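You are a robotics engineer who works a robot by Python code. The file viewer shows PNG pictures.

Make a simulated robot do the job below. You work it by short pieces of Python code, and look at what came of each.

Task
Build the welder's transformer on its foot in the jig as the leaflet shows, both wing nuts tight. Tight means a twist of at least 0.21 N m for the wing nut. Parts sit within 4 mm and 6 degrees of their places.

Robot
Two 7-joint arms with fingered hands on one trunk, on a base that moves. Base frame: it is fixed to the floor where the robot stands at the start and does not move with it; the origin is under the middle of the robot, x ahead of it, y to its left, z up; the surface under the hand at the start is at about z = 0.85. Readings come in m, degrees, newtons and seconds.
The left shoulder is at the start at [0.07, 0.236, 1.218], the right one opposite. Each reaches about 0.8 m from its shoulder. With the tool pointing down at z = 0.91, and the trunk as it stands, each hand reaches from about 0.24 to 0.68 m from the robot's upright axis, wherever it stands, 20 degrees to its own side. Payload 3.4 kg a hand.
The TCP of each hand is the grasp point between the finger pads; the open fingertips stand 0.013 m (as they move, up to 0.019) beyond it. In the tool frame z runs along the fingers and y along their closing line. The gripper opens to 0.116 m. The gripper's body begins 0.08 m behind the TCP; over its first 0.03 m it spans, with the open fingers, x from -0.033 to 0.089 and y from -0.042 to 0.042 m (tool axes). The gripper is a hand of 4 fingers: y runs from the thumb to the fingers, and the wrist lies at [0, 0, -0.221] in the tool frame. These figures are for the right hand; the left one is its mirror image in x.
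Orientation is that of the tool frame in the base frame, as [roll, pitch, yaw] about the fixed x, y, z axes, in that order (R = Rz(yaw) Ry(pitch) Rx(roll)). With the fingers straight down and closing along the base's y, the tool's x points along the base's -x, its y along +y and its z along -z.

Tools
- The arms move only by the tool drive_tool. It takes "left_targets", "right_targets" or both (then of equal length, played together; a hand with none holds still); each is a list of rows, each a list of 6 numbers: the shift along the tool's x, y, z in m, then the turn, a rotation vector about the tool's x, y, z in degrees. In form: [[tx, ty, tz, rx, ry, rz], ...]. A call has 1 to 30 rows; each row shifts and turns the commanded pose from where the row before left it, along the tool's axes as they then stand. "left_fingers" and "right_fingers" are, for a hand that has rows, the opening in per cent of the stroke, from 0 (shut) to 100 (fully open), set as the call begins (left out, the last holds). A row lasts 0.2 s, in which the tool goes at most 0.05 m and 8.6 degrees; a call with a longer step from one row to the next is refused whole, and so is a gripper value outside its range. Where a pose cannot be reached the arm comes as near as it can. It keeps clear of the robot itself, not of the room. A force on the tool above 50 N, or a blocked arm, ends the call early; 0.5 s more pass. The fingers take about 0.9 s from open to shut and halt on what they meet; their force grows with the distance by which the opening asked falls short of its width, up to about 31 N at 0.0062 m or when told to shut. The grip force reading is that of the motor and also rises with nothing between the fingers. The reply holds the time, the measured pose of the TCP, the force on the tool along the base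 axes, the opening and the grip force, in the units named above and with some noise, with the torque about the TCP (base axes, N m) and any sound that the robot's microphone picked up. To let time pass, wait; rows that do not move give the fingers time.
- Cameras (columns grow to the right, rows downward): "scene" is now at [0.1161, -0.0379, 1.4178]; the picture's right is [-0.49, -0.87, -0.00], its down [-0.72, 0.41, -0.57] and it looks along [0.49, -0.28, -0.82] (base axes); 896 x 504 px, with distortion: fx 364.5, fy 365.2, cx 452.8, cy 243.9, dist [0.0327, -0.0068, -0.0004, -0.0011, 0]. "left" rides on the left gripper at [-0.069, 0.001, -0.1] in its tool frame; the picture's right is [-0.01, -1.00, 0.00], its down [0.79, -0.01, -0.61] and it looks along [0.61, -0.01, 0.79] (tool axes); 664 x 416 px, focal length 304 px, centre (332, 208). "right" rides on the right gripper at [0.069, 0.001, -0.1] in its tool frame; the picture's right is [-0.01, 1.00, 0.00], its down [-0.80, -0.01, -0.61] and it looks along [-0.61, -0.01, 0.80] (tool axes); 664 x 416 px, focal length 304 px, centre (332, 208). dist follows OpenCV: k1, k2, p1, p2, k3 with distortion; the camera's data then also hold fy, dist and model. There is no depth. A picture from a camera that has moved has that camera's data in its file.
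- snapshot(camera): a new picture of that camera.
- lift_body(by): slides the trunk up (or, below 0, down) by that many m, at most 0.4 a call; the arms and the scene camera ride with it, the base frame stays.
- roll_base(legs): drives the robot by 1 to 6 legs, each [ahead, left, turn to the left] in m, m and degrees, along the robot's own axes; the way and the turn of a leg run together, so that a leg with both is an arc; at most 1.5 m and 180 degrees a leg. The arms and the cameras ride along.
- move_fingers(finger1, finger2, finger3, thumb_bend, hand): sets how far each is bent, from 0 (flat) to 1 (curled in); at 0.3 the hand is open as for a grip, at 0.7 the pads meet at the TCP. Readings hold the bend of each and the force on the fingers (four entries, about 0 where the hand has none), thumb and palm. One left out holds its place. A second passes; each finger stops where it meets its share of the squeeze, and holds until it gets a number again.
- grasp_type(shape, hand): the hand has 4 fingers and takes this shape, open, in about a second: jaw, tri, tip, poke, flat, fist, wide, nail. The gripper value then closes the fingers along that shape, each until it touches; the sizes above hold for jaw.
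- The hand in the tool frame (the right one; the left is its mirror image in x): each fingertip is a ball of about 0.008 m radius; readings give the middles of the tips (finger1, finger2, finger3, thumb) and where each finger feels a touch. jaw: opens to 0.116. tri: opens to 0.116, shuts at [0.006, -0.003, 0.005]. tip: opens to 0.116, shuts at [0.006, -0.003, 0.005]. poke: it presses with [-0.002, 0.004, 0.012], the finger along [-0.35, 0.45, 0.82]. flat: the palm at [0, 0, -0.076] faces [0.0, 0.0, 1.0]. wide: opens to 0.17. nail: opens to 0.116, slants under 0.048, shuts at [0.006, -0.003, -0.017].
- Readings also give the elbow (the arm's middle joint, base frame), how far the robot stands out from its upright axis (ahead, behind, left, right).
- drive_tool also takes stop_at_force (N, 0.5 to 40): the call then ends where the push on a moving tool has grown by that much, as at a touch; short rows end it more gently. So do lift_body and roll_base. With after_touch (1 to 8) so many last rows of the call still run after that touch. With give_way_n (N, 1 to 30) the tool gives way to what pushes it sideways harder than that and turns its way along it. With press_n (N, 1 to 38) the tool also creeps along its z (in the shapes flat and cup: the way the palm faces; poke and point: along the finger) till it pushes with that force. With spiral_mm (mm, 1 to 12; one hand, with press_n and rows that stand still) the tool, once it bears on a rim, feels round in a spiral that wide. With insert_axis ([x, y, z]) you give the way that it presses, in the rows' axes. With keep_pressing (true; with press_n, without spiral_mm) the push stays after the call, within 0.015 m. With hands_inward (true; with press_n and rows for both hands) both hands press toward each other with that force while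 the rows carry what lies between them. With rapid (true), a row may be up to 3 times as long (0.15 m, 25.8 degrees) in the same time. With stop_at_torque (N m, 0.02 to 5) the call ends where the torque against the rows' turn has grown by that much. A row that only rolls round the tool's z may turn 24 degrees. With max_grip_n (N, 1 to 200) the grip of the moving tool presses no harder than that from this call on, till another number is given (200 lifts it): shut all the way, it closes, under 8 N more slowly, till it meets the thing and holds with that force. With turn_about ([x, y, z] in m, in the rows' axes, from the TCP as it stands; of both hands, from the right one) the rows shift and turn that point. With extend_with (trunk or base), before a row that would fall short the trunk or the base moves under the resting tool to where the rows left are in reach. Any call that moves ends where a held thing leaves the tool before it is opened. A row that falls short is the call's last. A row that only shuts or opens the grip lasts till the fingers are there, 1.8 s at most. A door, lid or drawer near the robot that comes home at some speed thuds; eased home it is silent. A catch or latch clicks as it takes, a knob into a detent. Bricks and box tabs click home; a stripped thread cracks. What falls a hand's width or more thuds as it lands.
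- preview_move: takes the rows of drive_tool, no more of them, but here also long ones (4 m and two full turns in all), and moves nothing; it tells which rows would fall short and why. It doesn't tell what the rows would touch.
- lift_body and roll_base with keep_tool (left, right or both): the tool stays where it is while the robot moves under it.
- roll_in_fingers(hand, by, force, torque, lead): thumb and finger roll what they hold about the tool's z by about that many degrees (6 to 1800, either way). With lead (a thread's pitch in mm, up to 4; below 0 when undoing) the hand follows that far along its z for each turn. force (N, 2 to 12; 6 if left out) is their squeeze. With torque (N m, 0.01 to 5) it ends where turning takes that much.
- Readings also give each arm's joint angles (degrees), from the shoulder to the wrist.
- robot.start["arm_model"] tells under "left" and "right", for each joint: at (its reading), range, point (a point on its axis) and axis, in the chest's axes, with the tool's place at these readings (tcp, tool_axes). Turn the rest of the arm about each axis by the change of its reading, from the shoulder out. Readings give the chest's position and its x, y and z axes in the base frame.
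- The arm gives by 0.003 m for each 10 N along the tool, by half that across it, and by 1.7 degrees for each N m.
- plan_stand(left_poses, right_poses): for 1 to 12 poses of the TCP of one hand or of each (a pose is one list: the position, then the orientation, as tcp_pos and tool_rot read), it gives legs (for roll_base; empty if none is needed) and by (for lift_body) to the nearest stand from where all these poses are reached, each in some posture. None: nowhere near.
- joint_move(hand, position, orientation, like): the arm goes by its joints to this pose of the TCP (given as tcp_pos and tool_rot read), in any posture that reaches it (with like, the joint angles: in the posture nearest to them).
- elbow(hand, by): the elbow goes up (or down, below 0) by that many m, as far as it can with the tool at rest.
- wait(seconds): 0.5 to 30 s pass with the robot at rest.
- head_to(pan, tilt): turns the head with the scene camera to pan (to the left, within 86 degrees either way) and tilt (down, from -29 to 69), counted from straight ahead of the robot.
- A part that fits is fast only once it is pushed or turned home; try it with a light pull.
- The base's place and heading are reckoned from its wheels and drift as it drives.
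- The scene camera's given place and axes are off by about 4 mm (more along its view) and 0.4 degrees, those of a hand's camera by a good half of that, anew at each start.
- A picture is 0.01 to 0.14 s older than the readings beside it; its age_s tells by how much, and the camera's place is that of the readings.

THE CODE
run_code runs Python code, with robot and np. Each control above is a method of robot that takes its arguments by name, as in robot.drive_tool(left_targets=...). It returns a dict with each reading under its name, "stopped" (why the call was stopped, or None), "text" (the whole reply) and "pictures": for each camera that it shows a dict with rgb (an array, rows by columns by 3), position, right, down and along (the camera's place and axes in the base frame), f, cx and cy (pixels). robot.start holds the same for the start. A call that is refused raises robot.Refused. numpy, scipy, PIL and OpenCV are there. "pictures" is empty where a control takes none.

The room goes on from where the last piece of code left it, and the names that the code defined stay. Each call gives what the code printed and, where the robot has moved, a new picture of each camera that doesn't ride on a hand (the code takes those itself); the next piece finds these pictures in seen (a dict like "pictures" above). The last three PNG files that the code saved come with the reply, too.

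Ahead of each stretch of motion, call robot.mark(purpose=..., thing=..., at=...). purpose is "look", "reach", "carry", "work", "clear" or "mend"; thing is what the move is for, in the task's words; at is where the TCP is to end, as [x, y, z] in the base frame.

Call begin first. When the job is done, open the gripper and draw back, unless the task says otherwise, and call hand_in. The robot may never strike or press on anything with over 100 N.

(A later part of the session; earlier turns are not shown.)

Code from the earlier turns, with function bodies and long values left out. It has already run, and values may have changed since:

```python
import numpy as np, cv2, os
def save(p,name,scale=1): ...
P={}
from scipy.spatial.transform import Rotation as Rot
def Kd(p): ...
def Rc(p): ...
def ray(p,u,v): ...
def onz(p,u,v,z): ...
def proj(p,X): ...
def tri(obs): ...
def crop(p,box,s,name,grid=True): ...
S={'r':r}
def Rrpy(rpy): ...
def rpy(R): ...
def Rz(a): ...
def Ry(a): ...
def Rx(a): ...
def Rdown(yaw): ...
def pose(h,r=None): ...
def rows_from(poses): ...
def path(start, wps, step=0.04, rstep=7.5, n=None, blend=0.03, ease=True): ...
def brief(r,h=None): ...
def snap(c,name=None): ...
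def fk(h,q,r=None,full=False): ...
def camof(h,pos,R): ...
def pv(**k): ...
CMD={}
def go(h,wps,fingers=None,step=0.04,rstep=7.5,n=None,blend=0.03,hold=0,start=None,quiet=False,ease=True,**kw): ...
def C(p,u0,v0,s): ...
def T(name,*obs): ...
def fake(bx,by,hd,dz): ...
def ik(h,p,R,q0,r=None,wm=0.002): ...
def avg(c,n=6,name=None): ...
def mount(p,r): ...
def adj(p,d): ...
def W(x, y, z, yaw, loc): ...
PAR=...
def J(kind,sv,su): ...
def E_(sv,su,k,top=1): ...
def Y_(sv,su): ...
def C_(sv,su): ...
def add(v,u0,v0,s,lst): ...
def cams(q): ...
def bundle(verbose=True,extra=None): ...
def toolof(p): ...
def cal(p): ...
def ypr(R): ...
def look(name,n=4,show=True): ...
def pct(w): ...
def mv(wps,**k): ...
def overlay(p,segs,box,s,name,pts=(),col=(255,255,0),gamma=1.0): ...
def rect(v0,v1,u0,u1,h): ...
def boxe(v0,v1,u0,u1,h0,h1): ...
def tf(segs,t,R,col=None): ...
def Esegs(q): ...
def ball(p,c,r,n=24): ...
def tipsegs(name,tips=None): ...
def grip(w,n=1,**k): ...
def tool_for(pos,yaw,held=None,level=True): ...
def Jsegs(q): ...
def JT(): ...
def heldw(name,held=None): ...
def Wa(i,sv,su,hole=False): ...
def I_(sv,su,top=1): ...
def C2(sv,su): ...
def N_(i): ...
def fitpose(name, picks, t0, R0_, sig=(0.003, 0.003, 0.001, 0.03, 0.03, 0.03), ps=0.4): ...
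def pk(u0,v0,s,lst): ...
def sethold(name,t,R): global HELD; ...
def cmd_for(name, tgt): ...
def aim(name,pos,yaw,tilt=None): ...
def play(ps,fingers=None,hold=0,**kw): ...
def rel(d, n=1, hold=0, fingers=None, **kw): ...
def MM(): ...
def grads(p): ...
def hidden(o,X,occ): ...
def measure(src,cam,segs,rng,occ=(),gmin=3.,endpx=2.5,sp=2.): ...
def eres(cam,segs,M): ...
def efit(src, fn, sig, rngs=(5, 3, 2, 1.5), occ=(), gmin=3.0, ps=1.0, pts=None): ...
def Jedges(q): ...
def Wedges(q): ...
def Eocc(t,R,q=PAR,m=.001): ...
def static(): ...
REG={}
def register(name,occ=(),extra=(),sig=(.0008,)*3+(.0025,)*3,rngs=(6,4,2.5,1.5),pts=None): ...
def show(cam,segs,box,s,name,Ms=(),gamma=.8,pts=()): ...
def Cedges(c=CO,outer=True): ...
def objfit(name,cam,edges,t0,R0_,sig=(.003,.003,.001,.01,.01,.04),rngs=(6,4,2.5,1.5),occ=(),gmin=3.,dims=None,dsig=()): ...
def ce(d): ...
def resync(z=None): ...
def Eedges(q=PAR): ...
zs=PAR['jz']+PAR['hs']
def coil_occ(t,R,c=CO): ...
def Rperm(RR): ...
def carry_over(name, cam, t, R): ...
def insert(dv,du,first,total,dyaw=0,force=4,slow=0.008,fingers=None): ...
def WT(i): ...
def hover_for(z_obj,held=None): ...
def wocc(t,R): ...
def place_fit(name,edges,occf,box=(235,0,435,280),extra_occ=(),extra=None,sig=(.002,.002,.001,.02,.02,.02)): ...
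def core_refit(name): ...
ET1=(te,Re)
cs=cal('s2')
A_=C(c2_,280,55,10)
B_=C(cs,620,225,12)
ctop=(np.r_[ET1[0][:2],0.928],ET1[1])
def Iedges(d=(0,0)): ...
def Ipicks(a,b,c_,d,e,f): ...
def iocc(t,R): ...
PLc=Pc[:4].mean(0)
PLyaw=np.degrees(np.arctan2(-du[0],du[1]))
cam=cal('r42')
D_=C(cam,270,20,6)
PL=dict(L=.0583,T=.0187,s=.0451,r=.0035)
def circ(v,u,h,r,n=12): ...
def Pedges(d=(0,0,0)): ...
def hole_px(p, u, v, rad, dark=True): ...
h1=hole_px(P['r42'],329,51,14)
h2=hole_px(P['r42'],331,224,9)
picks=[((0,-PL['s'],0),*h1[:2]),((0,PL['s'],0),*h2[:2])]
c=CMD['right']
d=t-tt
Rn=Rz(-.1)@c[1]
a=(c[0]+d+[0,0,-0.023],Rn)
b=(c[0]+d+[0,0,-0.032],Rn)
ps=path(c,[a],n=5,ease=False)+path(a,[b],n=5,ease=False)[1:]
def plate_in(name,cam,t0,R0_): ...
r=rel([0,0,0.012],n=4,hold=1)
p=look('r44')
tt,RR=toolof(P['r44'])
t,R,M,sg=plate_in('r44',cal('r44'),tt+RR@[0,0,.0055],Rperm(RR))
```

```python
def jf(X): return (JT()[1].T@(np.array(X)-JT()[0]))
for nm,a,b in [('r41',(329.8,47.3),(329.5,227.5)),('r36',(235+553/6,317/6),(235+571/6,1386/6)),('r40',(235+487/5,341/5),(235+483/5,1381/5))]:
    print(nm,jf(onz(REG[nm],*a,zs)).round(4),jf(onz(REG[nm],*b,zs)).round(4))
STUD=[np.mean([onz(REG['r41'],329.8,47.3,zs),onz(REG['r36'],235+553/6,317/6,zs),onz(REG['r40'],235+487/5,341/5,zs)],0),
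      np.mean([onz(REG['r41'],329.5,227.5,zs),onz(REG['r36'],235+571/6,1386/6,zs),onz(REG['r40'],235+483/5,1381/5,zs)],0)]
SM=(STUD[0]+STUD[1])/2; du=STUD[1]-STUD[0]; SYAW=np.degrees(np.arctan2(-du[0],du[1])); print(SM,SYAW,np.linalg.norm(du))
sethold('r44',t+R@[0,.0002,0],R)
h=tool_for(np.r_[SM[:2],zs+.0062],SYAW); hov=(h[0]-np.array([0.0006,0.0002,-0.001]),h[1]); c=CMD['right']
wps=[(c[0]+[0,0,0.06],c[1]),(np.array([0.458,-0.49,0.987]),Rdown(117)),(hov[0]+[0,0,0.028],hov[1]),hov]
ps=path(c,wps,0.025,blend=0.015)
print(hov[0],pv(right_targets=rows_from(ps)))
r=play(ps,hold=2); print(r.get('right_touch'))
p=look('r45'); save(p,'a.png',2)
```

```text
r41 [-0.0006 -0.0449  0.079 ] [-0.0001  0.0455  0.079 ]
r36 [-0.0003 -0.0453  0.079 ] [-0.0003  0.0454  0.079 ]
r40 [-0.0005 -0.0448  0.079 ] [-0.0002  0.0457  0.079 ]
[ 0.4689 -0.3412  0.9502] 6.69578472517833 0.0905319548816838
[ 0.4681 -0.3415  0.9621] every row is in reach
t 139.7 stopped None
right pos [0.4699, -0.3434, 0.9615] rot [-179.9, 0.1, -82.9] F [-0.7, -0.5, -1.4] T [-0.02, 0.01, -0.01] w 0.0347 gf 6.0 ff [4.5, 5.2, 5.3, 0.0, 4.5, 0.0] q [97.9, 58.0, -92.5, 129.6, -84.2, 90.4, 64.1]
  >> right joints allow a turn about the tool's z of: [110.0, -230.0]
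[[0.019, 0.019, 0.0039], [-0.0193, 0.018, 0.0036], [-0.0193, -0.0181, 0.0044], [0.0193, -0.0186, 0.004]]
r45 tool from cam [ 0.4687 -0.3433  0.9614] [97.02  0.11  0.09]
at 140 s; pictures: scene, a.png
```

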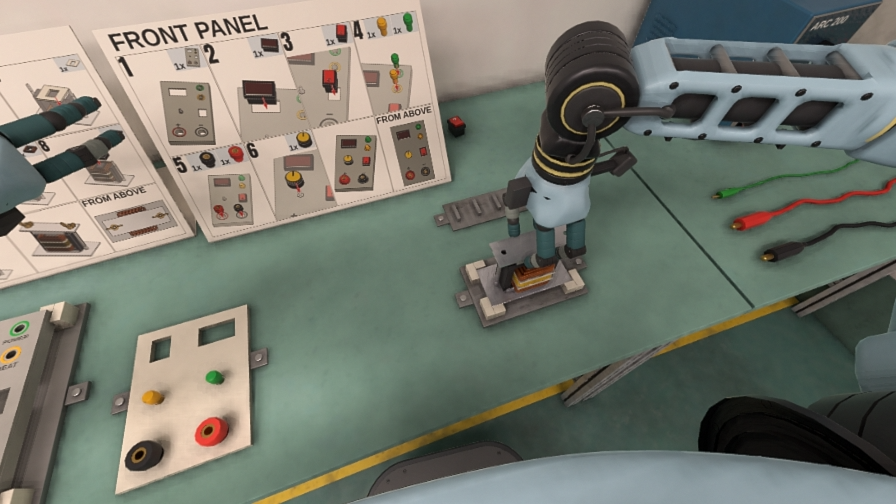

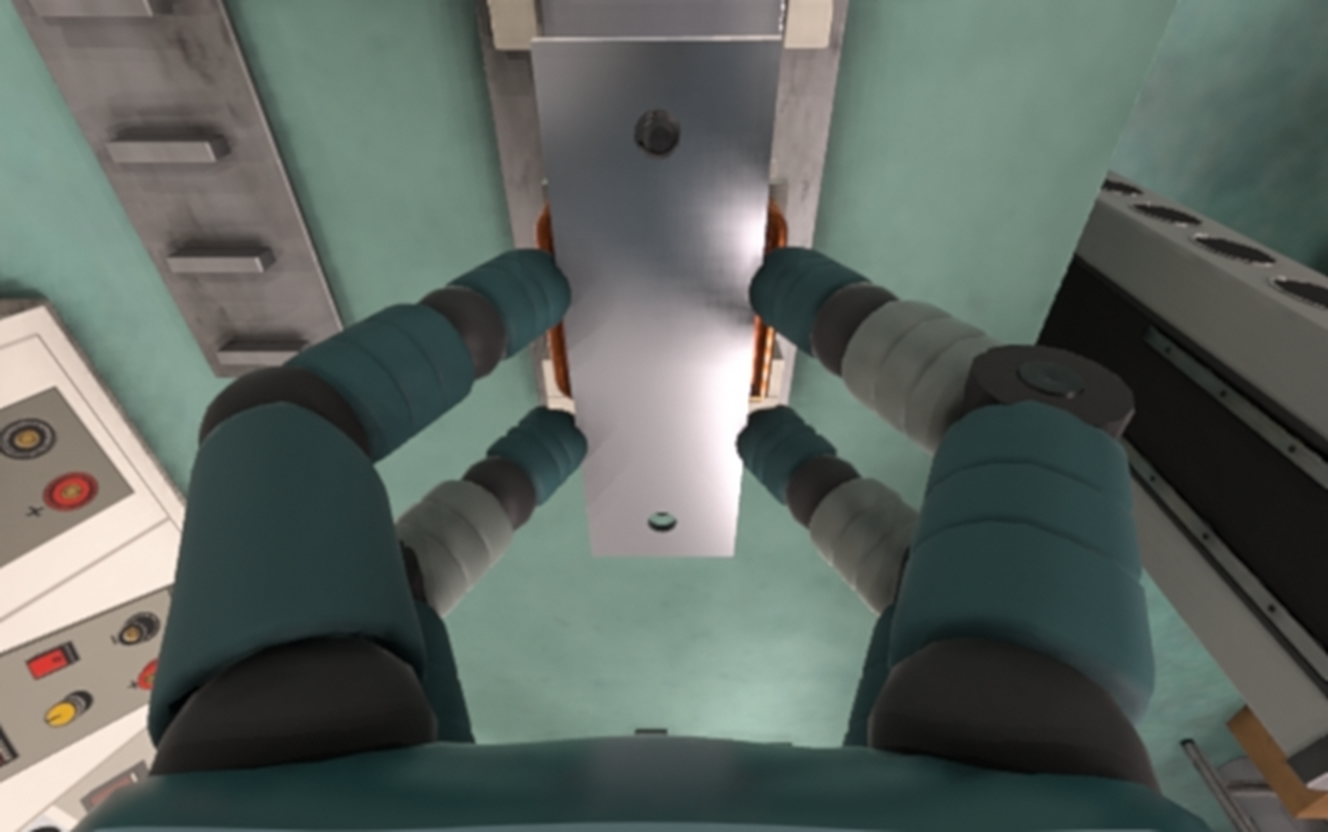

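```python
TT0=(np.array([(PAR['w1x']+PAR['w2x'])/2,(PAR['w1y']+PAR['w2y'])/2,0.8622]),Rz(6.87))
TD=dict(hw=.0278,rl=.016,ro=.021,rw=.003,sp=.0376,zt=-.008,end=.075)
def Tedges(d=(0,)*6):
    hw,rl,ro,rw,sp,zt=[TD[k]+x for k,x in zip(['hw','rl','ro','rw','sp','zt'],d)]
    o=[((hw,-.06,zt),(hw,.07,zt)),((-hw,-.06,zt),(-hw,.05,zt))]
    for cu in(-sp,sp):
        for s in(-1,1):
            u=cu+s*ro; o+=[((-rl,u-rw,0),(rl,u-rw,0)),((-rl,u+rw,0),(rl,u+rw,0))]
    return o
for nm in ['r41','r36']:
    t_,R_,M,sg=objfit(nm,REG[nm],Tedges,*TT0,sig=(.001,.001,.0005,.001,.001,.005),rngs=(5,3,2,1.5),dsig=(.002,.0005,.003,.001,.0003,.0005))
show(REG[nm],sg,(0,0,220,200),5,'a.png',[M])
crop(P['r45'],(305,45,355,90),20,'b.png')
```

```text
obj [ 0.6225 -0.3256  0.862 ] yaw 6.82 lean [0. 0.] | shift [-0.98  0.11 -0.18] [-0.    0.   -0.05] dims [ 2.21  0.   -2.05 -0.05 -0.07 -0.15] sd [0.44 0.16 0.46] [0.06 0.06 0.11] n 288 mad 0.08
obj [ 0.6228 -0.3259  0.8621] yaw 6.82 lean [0. 0.] | shift [-0.79 -0.18 -0.13] [-0.    0.   -0.05] dims [ 2.24  0.   -1.91 -0.11  0.01 -0.12] sd [0.44 0.16 0.46] [0.06 0.06 0.12] n 259 mad 0.07
at 140 s; pictures: a.png, b.png
```

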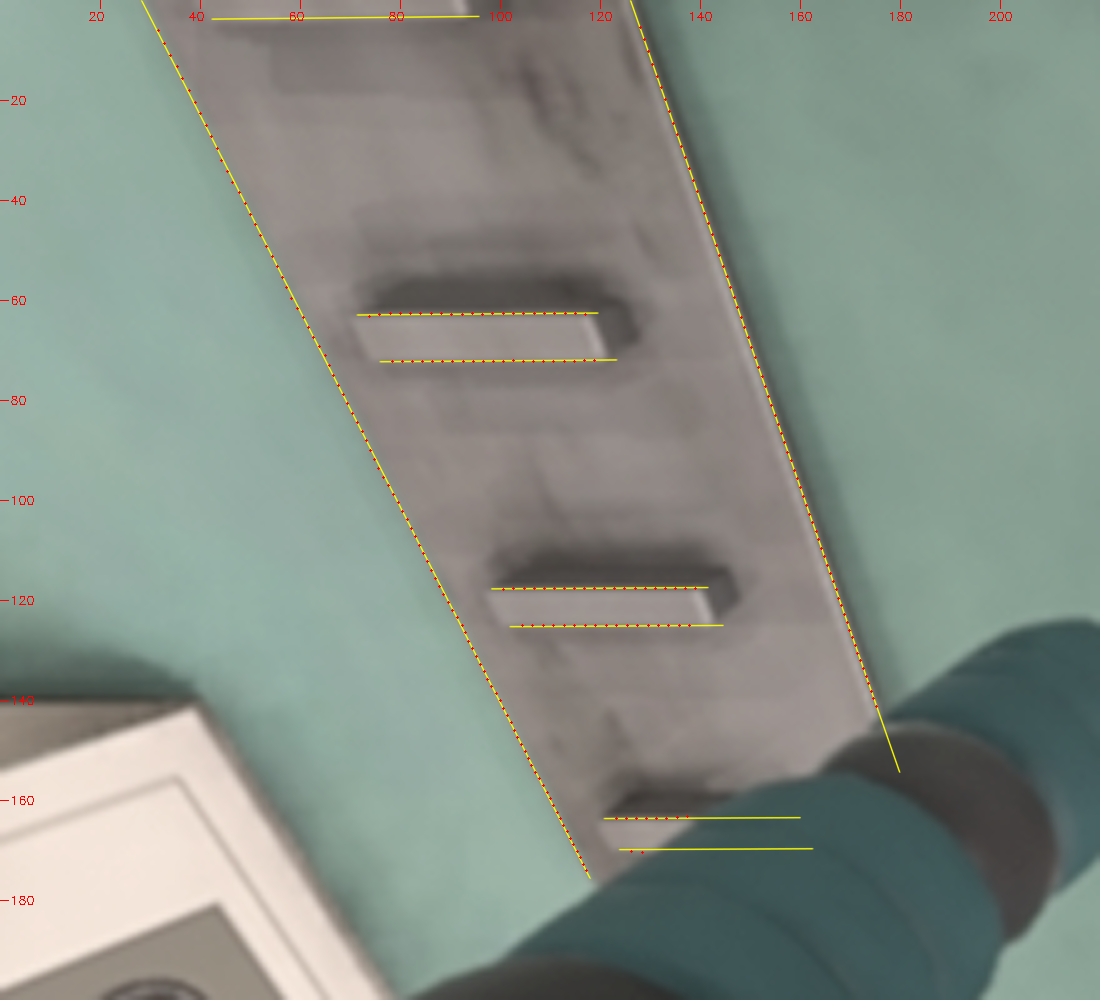

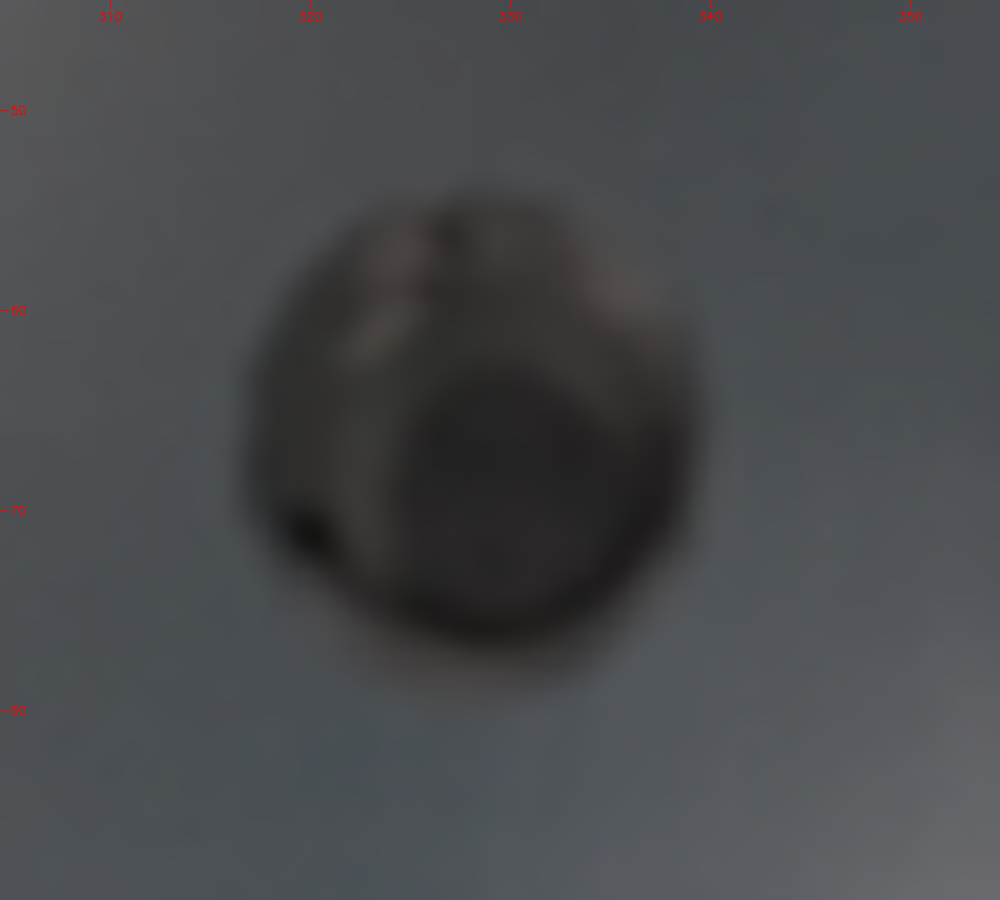

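```python
TT1=(np.array([0.62265,-0.32575,0.86205]),Rz(6.82)); TE=tf(Tedges((.00222,0,-.002,-.00008,-.00003,-.00013)),*TT1)
def pocc(t,R): return [(t,R,(-PL['T']-.002,-PL['L']-.002,-.008),(PL['T']+.002,PL['L']+.002,.001))]
cam=register('r45',Eocc(*ET1,m=0)+pocc(*heldw('r45'))+coil_occ(*ctop),extra=TE)
print('stud predicted',proj(cam,STUD[0]))
t0,R0_=carry_over('r45',cam,*heldw('r45'))
t,R,M,sg=objfit('r45',cam,Pedges(),t0,R0_,sig=(.001,.001,.0005,.005,.01,.01),rngs=(3,2,1.5))
print('holes px',proj(cam,[t+R@[0,-PL['s'],0],t+R@[0,PL['s'],0]]))
for i,s_ in enumerate((-1,1)): print('stud - hole',(Rz(SYAW).T@(STUD[i]-(t+R@[0,s_*PL['s'],0]))*1000).round(2))
print('seen stud - hole',(Rz(SYAW).T@(onz(cam,330.6,69.3,zs)-(t+R@[0,-PL['s'],0]))*1000).round(2))
show(cam,[s+((0,255,255),) for s in static()+TE]+sg+tf(circ(0,-PL['s'],0,PL['r'])+circ(0,PL['s'],0,PL['r']),t,R),(0,0,440,290),4,'a.png',[cam['M'],M],pts=STUD)
```

```text
r45 reg mm [ 0.36  0.19 -0.57] deg [-0.01  0.03 -0.03] n 383 mad 0.09
stud predicted [[330.0056  68.5258]]
obj [ 0.4692 -0.3426  0.9558] yaw 6.98 lean [-0.6  -0.15] | shift [-0.01  0.42 -0.39] [-0.31  0.34  0.17] dims [] sd [0.05 0.04 0.16] [0.14 0.48 0.05] n 276 mad 0.15
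holes px [[328.7128  68.5726]
 [331.2504 261.353 ]]
stud - hole [-0.35  1.24 -5.52]
stud - hole [ 0.1   1.57 -5.64]
seen stud - hole [-0.55  1.49 -5.52]
at 140 s; pictures: a.png
```

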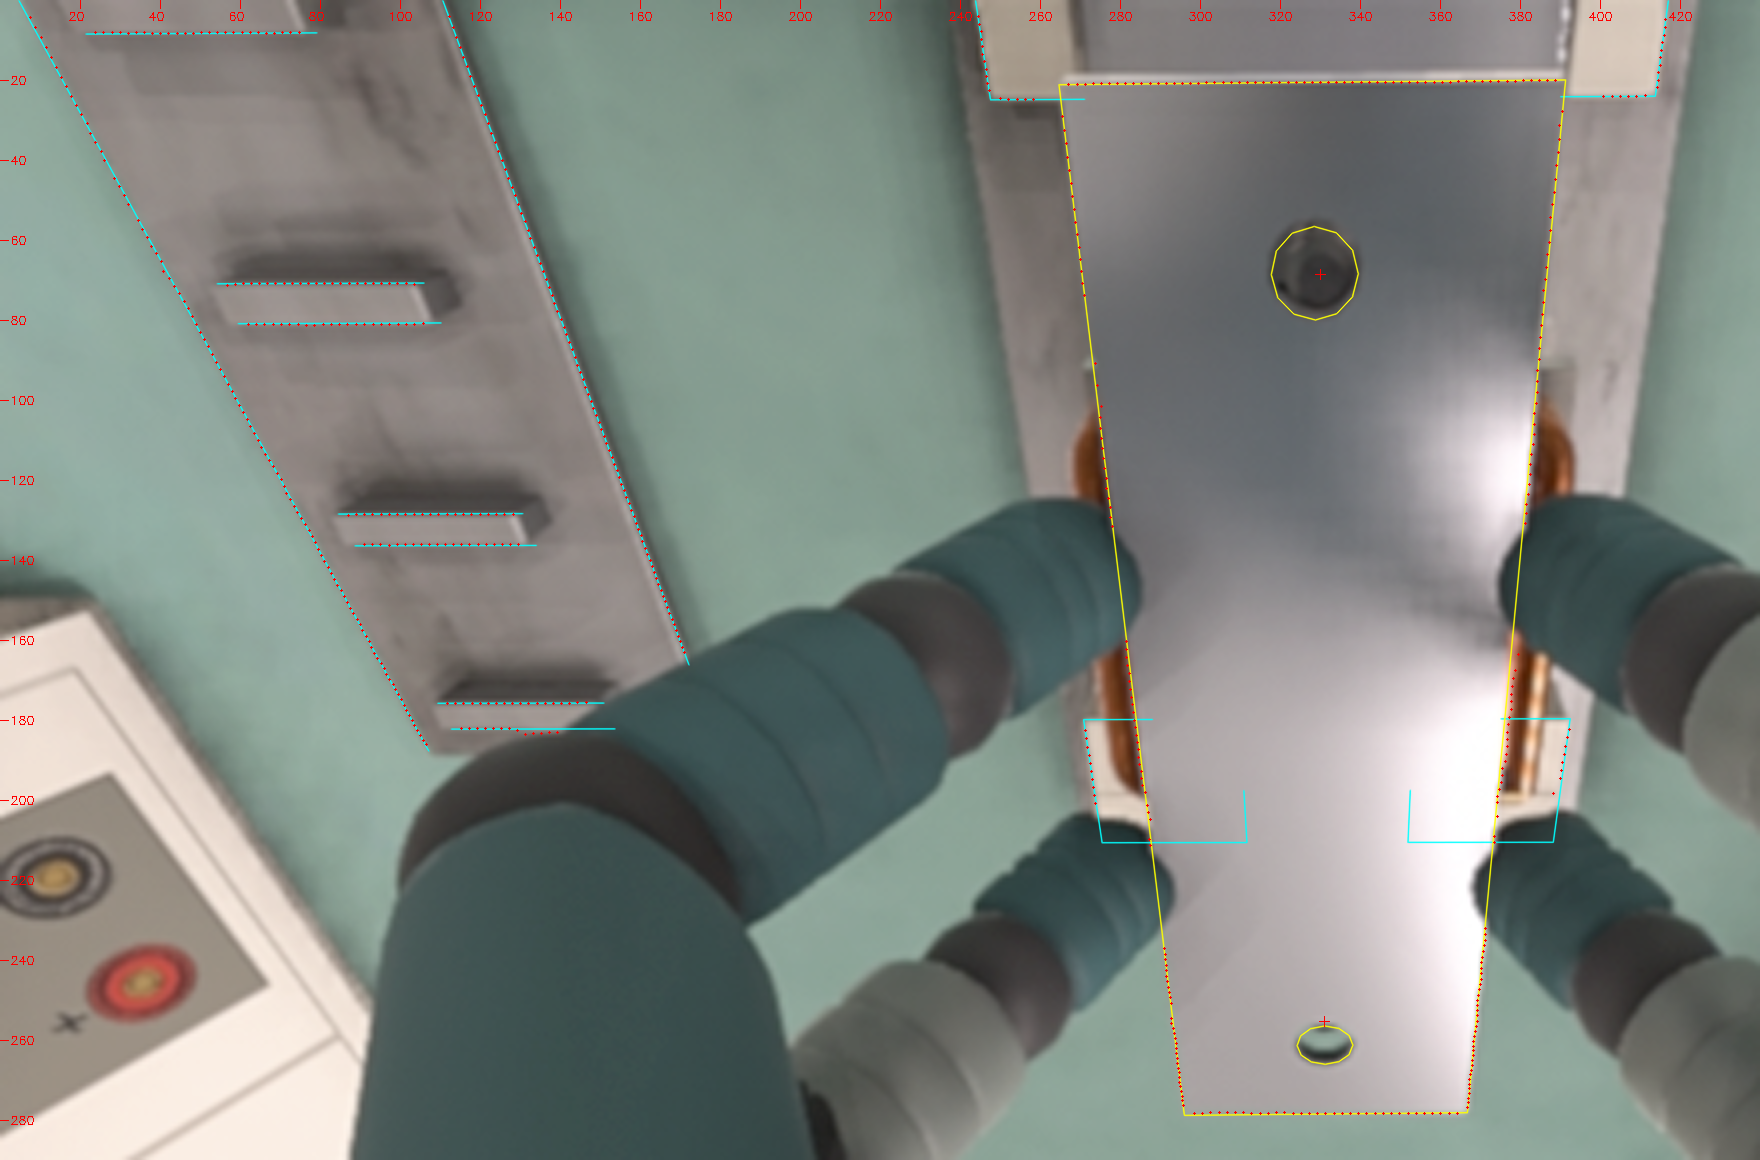

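```python
r=insert(-.0002,.0017,.0006,.0155,dyaw=-.35,force=3,slow=.006)
p=look('r46'); print(r.get('right_touch'))
cam=register('r46',Eocc(*ET1,m=0)+pocc(*heldw('r46'))+coil_occ(*ctop),extra=TE)
t,R,M,sg=objfit('r46',cam,Pedges(),*carry_over('r46',cam,*heldw('r46')),sig=(.001,.001,.001,.02,.02,.01),rngs=(5,3,2,1.5))
show(cam,sg,(230,0,440,300),5,'a.png',[M],pts=STUD)
```

```text
t 142.5 stopped stopped in row 10 (right hand): the force on the tool changed by as much as was asked; the commanded pose now lies on the row's line, as far along as the tool got
right pos [0.4677, -0.34, 0.9471] rot [180.0, 0.1, -83.5] F [0.1, 0.4, -0.8] T [-0.01, 0.0, -0.03] w 0.0348 gf 6.2 ff [4.6, 5.4, 5.4, 0.0, 4.5, 0.1] q [96.3, 57.5, -93.5, 129.7, -86.3, 89.1, 65.2]
  >> right joints allow a turn about the tool's z of: [100.0, -230.0]
  >> stopped in row 10 (right hand): the force on the tool changed by as much as was asked; the commanded pose now lies on the row's line, as far along as the tool got
r46 tool from cam [ 0.468  -0.3402  0.9474] [96.62 -0.09  0.22]
[[0.0191, 0.0184, 0.0047], [-0.0187, 0.0178, 0.0045], [-0.019, -0.0182, 0.0045], [0.0193, -0.019, 0.0041]]
r46 reg mm [ 0.57 -0.08  0.29] deg [ 0.07 -0.1  -0.02] n 356 mad 0.07
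obj [ 0.469  -0.3399  0.943 ] yaw 6.5 lean [-0.42 -0.09] | shift [-0.01  0.41  0.01] [-0.43  0.43  0.17] dims [] sd [0.05 0.04 0.17] [0.16 0.56 0.05] n 285 mad 0.12
at 142 s; pictures: scene, a.png
```

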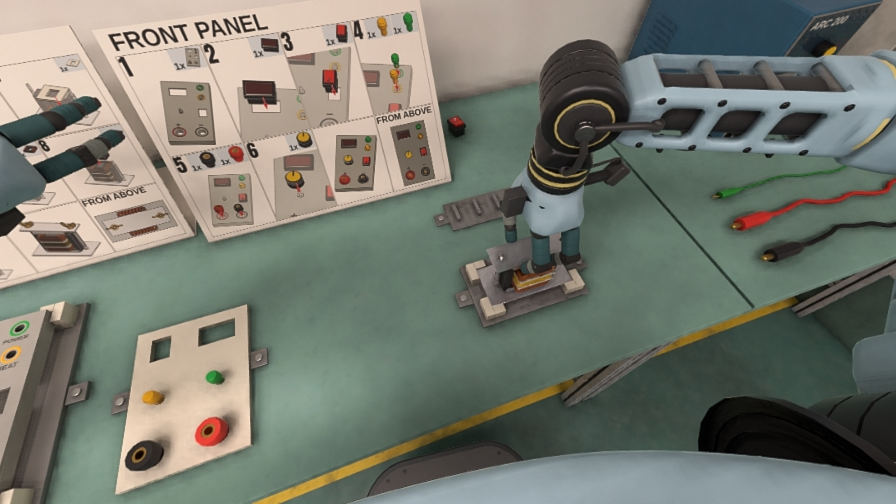

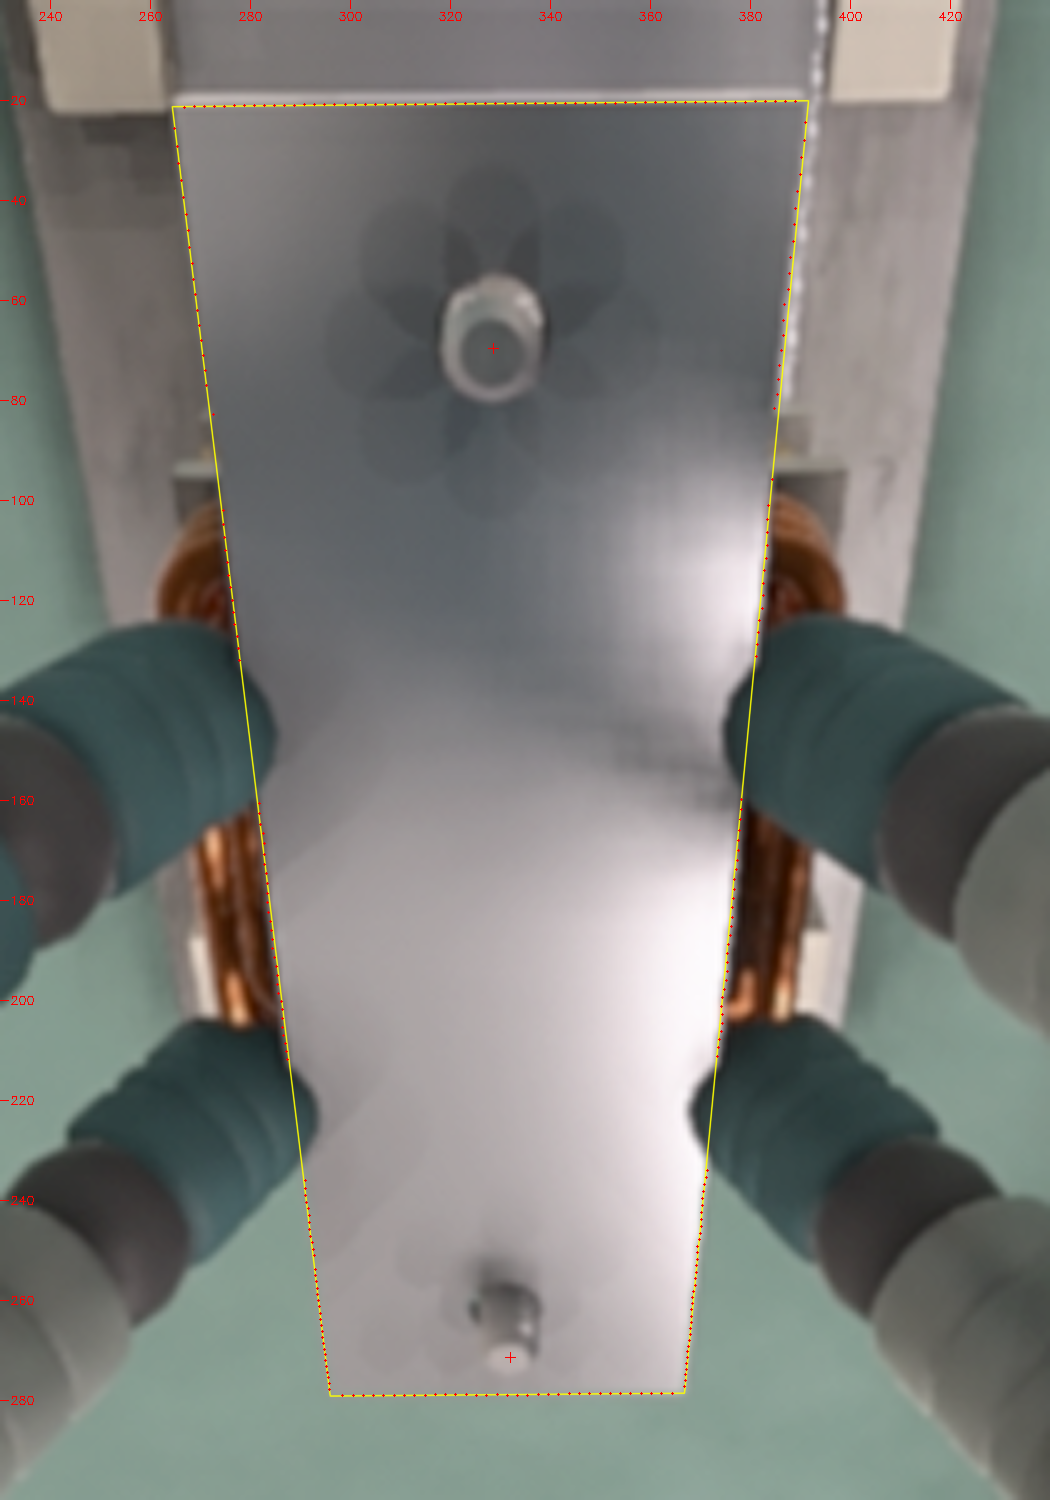

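```python
robot.mark(purpose="clear",thing="top plate",at=[0.468,-0.340,0.98])
r=rel([0,0,-0.0006],fingers=0.048,hold=1)
c=CMD['right']
r=play(path(c,[(np.r_[c[0][:2],0.980],c[1])],0.022))
p=look('r47'); save(p,'a.png',2)
crop(P['r3'],(30,10,120,100),12,'b.png')
crop(P['r27'],(255,0,355,35),14,'c.png')
```

```text
t 143.7 stopped None
right pos [0.4681, -0.34, 0.9464] rot [180.0, 0.1, -83.5] F [-0.9, 0.0, 0.6] T [0.02, 0.0, -0.01] w 0.048 gf 0.1 ff [0.1, 0.0, 0.0, 0.0, 0.0, 0.0] q [96.2, 57.6, -93.5, 129.8, -86.5, 89.0, 65.2]
  >> right joints allow a turn about the tool's z of: [100.0, -230.0]
t 144.9 stopped None
right pos [0.4681, -0.3379, 0.9809] rot [-179.9, 0.1, -83.5] F [-0.2, -0.3, 0.0] T [-0.01, -0.04, 0.01] w 0.048 gf 0.0 ff [0.0, 0.1, 0.0, 0.0, 0.0, 0.1] q [99.2, 56.9, -89.9, 128.8, -81.3, 92.7, 65.2]
  >> right joints allow a turn about the tool's z of: [110.0, -230.0]
r47 tool from cam [ 0.4687 -0.3389  0.9815] [96.62  0.01  0.15]
at 145 s; pictures: scene, a.png, b.png, c.png
```

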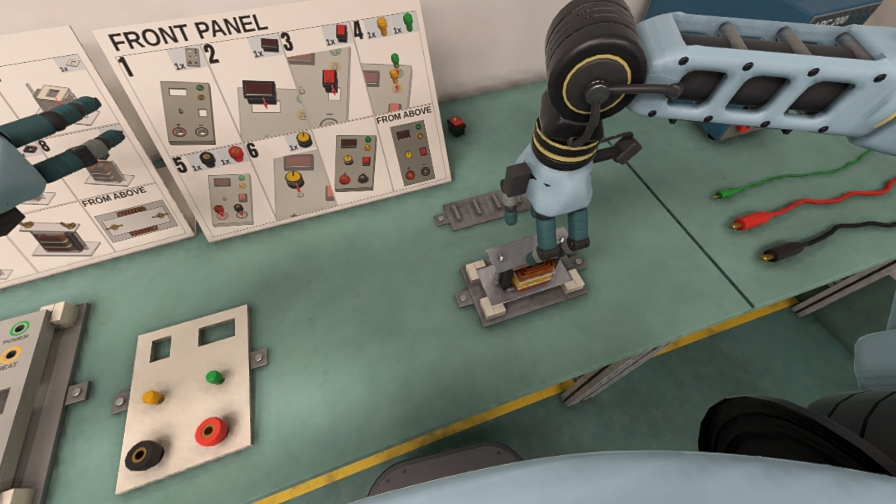

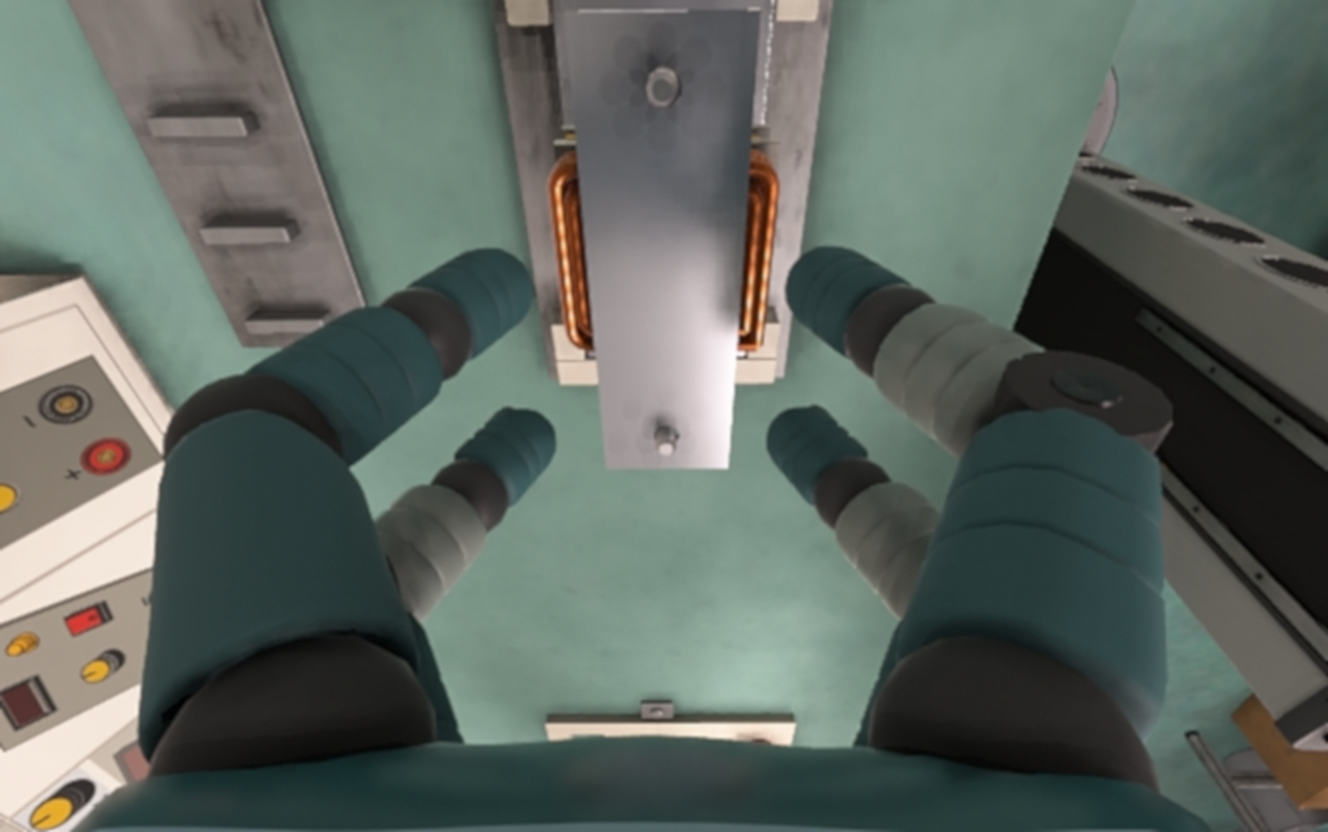

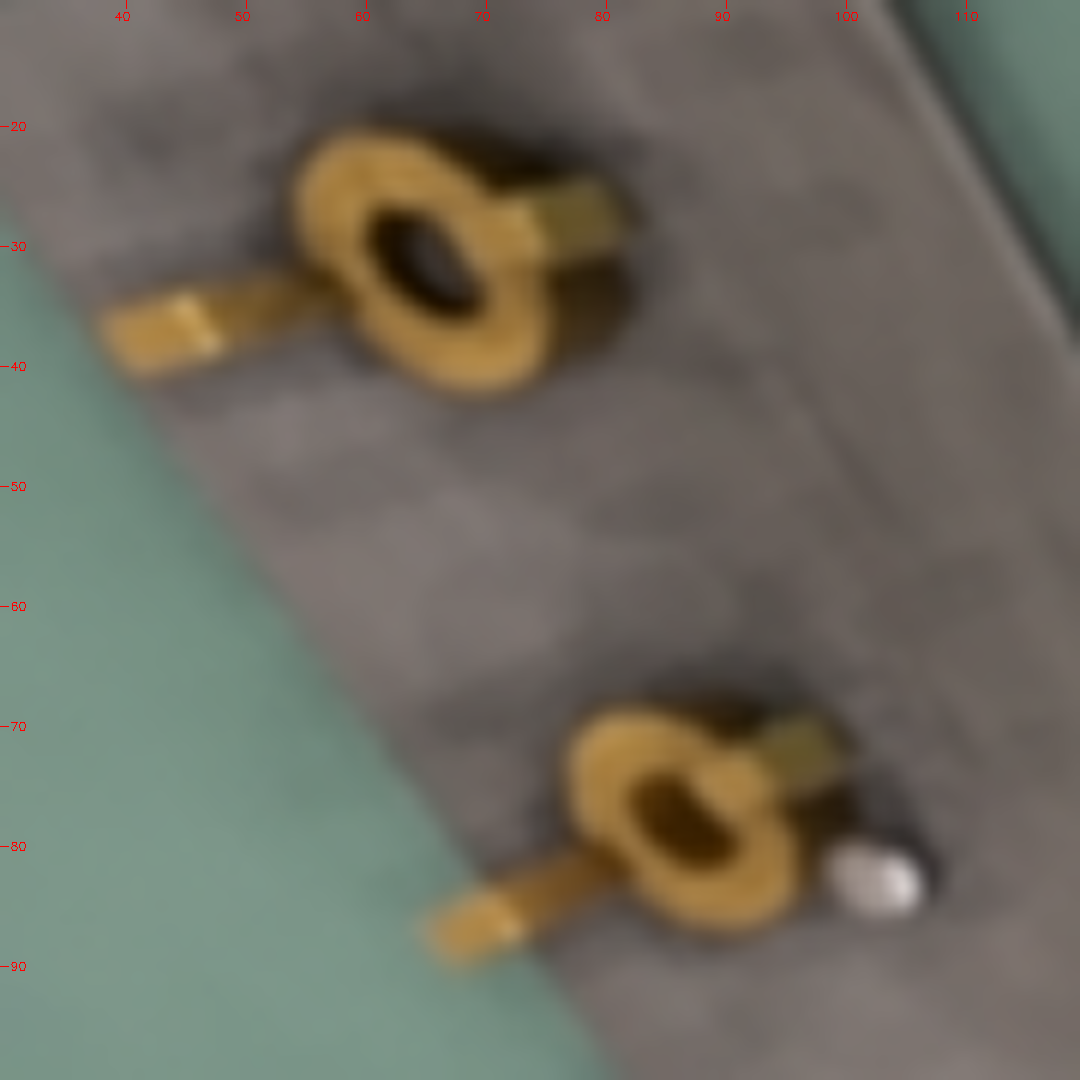

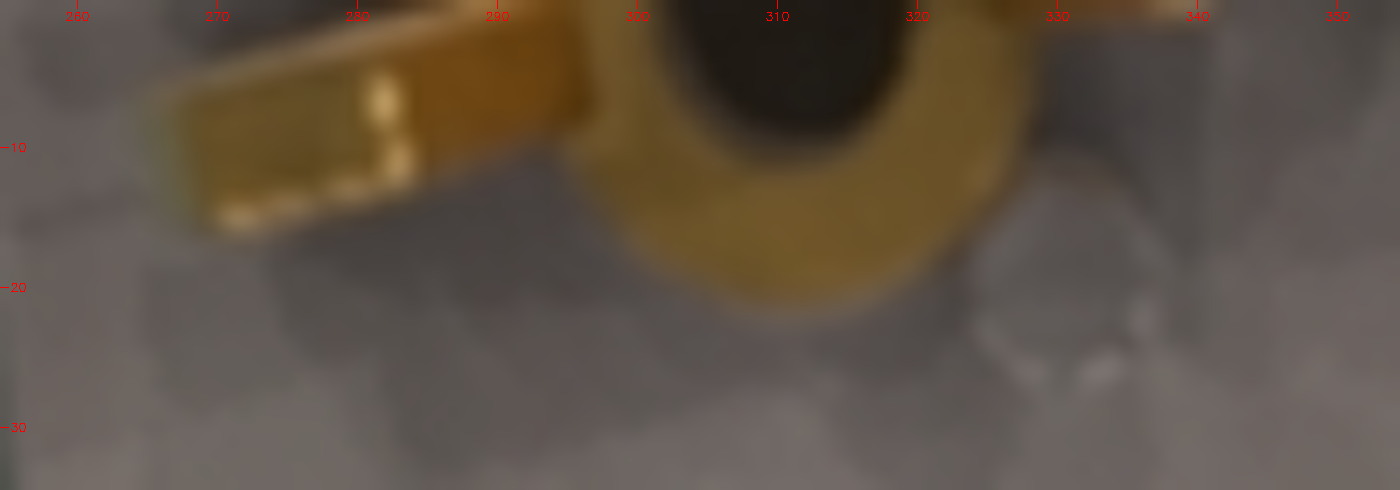

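```python
R3=C(cal('r3'),30,10,12);R2=C(cal('r2'),330,165,9);S2=C(cs,425,130,8)
for nm,obs in dict(n2far=[R3(160,337),R2(757,765),S2(1001,385)],n2near=[R3(510,228),S2(1046,455)],n1far=[R3(472,930),R2(961,783),S2(853,403)],n1near=[R3(730,785),S2(914,470)],pin=[R3(872,880),R2(979,644),S2(866,504)],h1=[R3(682,820),R2(940,702),S2(881,461)],h2=[R3(425,262),R2(746,687),S2(1016,447)]).items():
    X,e=tri(obs); print(nm,X.round(4),np.array(e).tolist())
c3=cal('r3')
print('far wing ends',onz(*R3(108,345),.868),onz(*R3(212,328),.868),'thick',np.linalg.norm(onz(*R3(150,305),.868)-onz(*R3(175,368),.868)))
print('hub',[np.linalg.norm(onz(*R3(*a),.860)-onz(*R3(425,262),.860)).round(4) for a in [(292,205),(370,130),(550,340),(480,393)]])
cam=register('r47',Eocc(*ET1,m=0)+pocc(np.r_[SM[:2],.943],Rz(SYAW))+coil_occ(*ctop),extra=TE)
t,R,M,sg=objfit('r47',cam,Pedges(),np.r_[SM[:2],.943],Rz(SYAW),sig=(.001,.001,.002,.02,.02,.01),rngs=(5,3,2,1.5)); PLT=(t,R)
show(cam,sg,(250,0,420,250),6,'a.png',[M],pts=STUD)
crop(P['r16'],(295,85,355,175),14,'b.png')
```

```text
n2far [ 0.6508 -0.453   0.8684] [[1.4, -0.2], [-0.1, 1.1], [-0.1, 0.4]]
n2near [ 0.6294 -0.4561  0.8674] [[-0.9, 0.2], [0.1, 0.3]]
n1far [ 0.6546 -0.4192  0.8676] [[0.9, 0.1], [-0.1, 0.3], [-0.0, -0.0]]
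n1near [ 0.6331 -0.4261  0.8673] [[0.7, -0.2], [-0.1, -0.3]]
pin [ 0.6346 -0.4174  0.8565] [[1.9, 0.0], [-0.3, 0.5], [-0.1, -0.3]]
h1 [ 0.6426 -0.423   0.8607] [[0.8, 0.1], [-0.1, 0.1], [-0.0, -0.2]]
h2 [ 0.64   -0.4546  0.86  ] [[0.7, 0.0], [-0.1, 0.3], [-0.0, 0.1]]
far wing ends [ 0.6555 -0.4529  0.868 ] [ 0.6488 -0.4531  0.868 ] thick 0.0032907747865653755
hub [np.float64(0.007), np.float64(0.0068), np.float64(0.0068), np.float64(0.007)]
r47 reg mm [ 0.32  0.03 -0.76] deg [ 0.03 -0.03  0.03] n 346 mad 0.09
obj [ 0.4686 -0.3405  0.9432] yaw 6.77 lean [ 0.16 -0.35] | shift [-0.19  0.74  0.24] [0.37 0.11 0.07] dims [] sd [0.05 0.08 0.27] [0.27 0.74 0.07] n 241 mad 0.1
at 145 s; pictures: a.png, b.png
```

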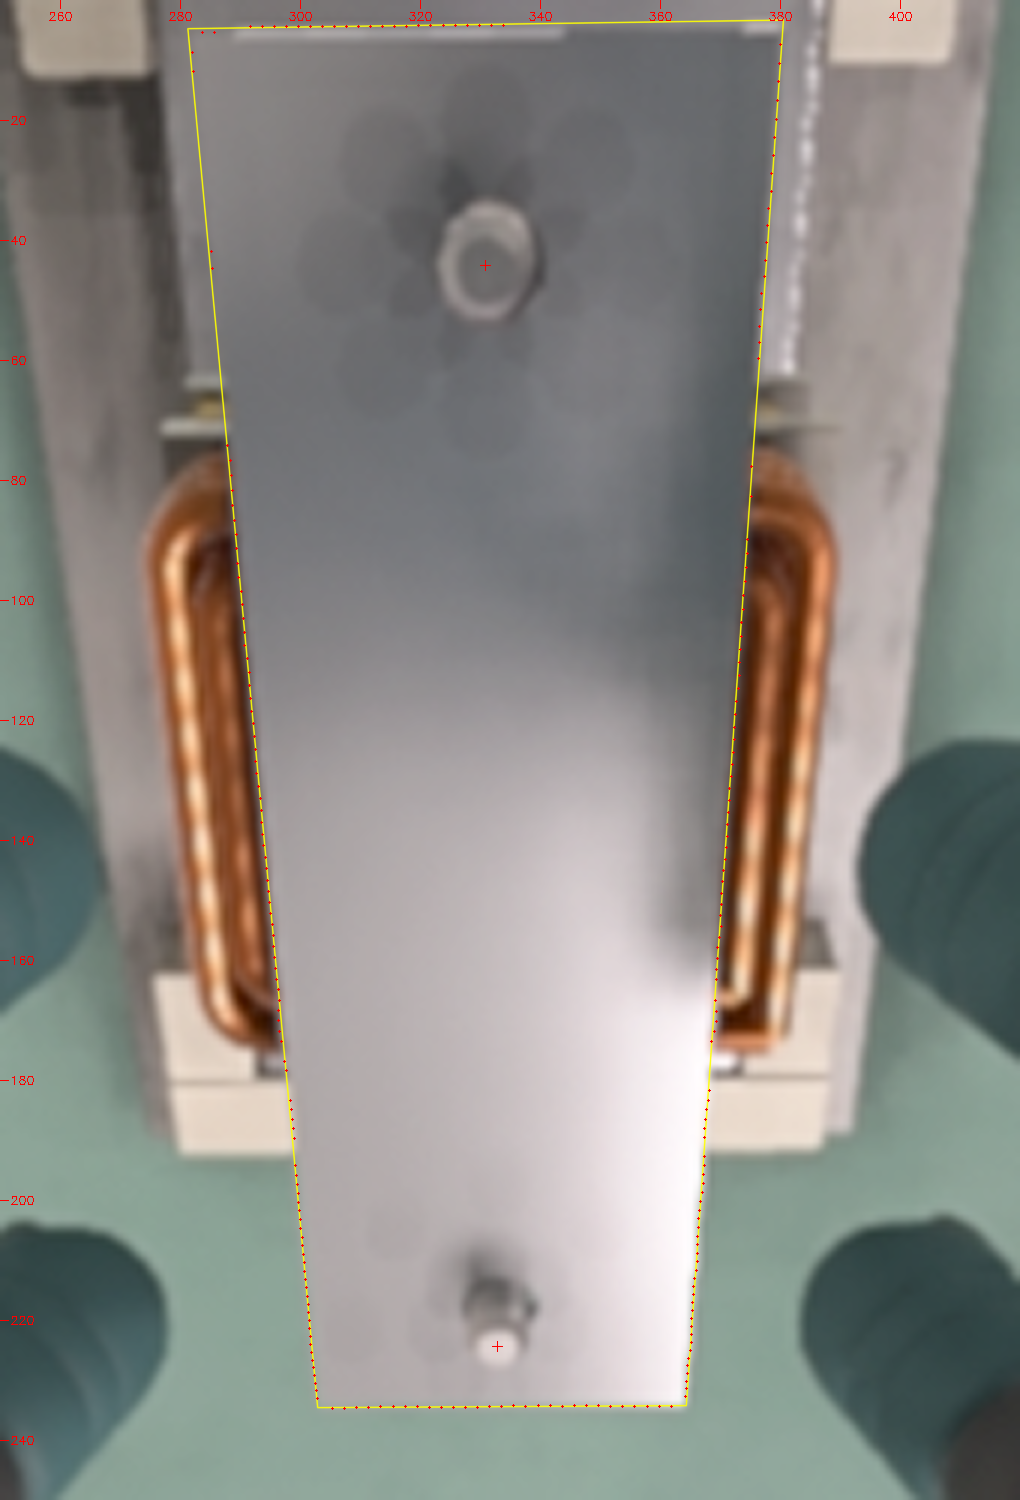

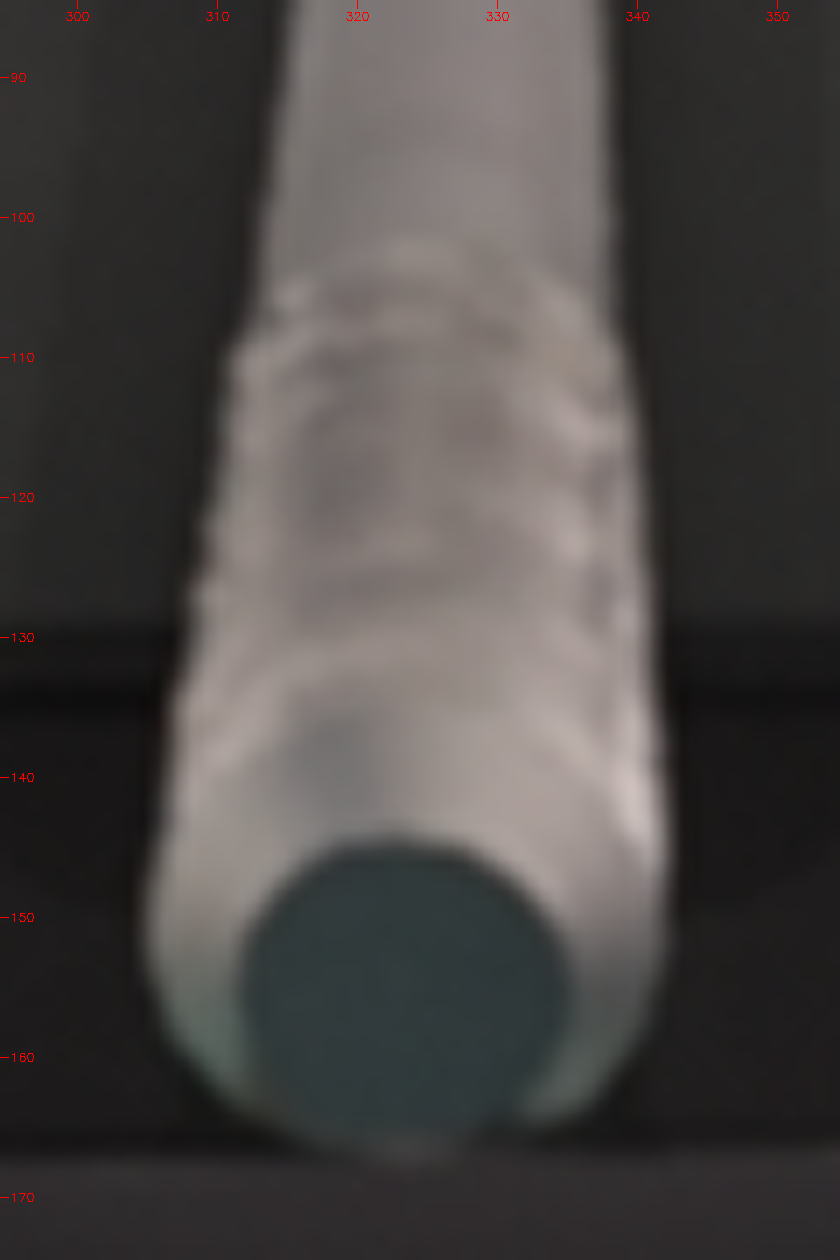

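```python
NUT=[dict(c=np.array([0.6432,-0.4229,0.854]),yaw=17.8),dict(c=np.array([0.6400,-0.4546,0.854]),yaw=8.0)]
robot.mark(purpose="reach",thing="wing nut",at=[0.643,-0.423,0.870])
r=robot.grasp_type(shape='tip',hand='right'); S['r']=r; brief(r,'right'); print(r['right_fingertips'],r['right_bend'])
c=CMD['right']; Rg=Rdown(90+NUT[0]['yaw'])
g=NUT[0]['c']+[0,0,0.016]-Rg@[0.006,-0.003,0]
wps=[(np.array([0.57,-0.385,0.972]),Rdown(102)),(g+[0,0,0.07],Rg),(g+[0,0,0.04],Rg)]
ps=path(c,wps,0.032,blend=0.02)
r=play(ps,hold=1,fingers=0.040); print(r['right_fingertips'],r['right_bend'])
p=look('r48'); save(p,'a.png',2)
```

```text
t 145.8 stopped None
right pos [0.4678, -0.3379, 0.9805] rot [180.0, 0.1, -83.5] F [0.1, -0.6, 0.2] T [-0.01, -0.01, -0.01] w 0.1154 gf 0.1 ff [0.0, 0.1, 0.0, 0.0, 0.1, 0.0] q [99.2, 57.0, -90.0, 128.9, -81.3, 92.7, 65.3]
[[0.0183, 0.0642, 0.0051], [-0.0191, 0.0655, 0.0053], [-0.0188, -0.0649, 0.0043], [0.0188, -0.0647, 0.0054]] [0.31, 0.31, 0.31, 0.3]
t 148.2 stopped None
right pos [0.6407, -0.4196, 0.9115] rot [179.9, 0.2, -72.1] F [-0.6, 1.0, 0.3] T [0.0, 0.0, -0.02] w 0.0407 gf 0.1 ff [0.0, 0.1, 0.1, 0.0, 0.1, 0.0] q [89.5, 46.9, -93.7, 85.3, -89.9, 85.8, 20.4]
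  >> right joints allow a turn about the tool's z of: [150.0, -190.0]
[[0.0189, 0.0274, 0.0044], [-0.0185, 0.0281, 0.0044], [-0.019, -0.0279, 0.0054], [0.0186, -0.028, 0.0035]] [0.56, 0.56, 0.56, 0.55]
r48 tool from cam [ 0.6403 -0.4202  0.9103] [107.83  -0.18   0.05]
at 148 s; pictures: scene, a.png
```

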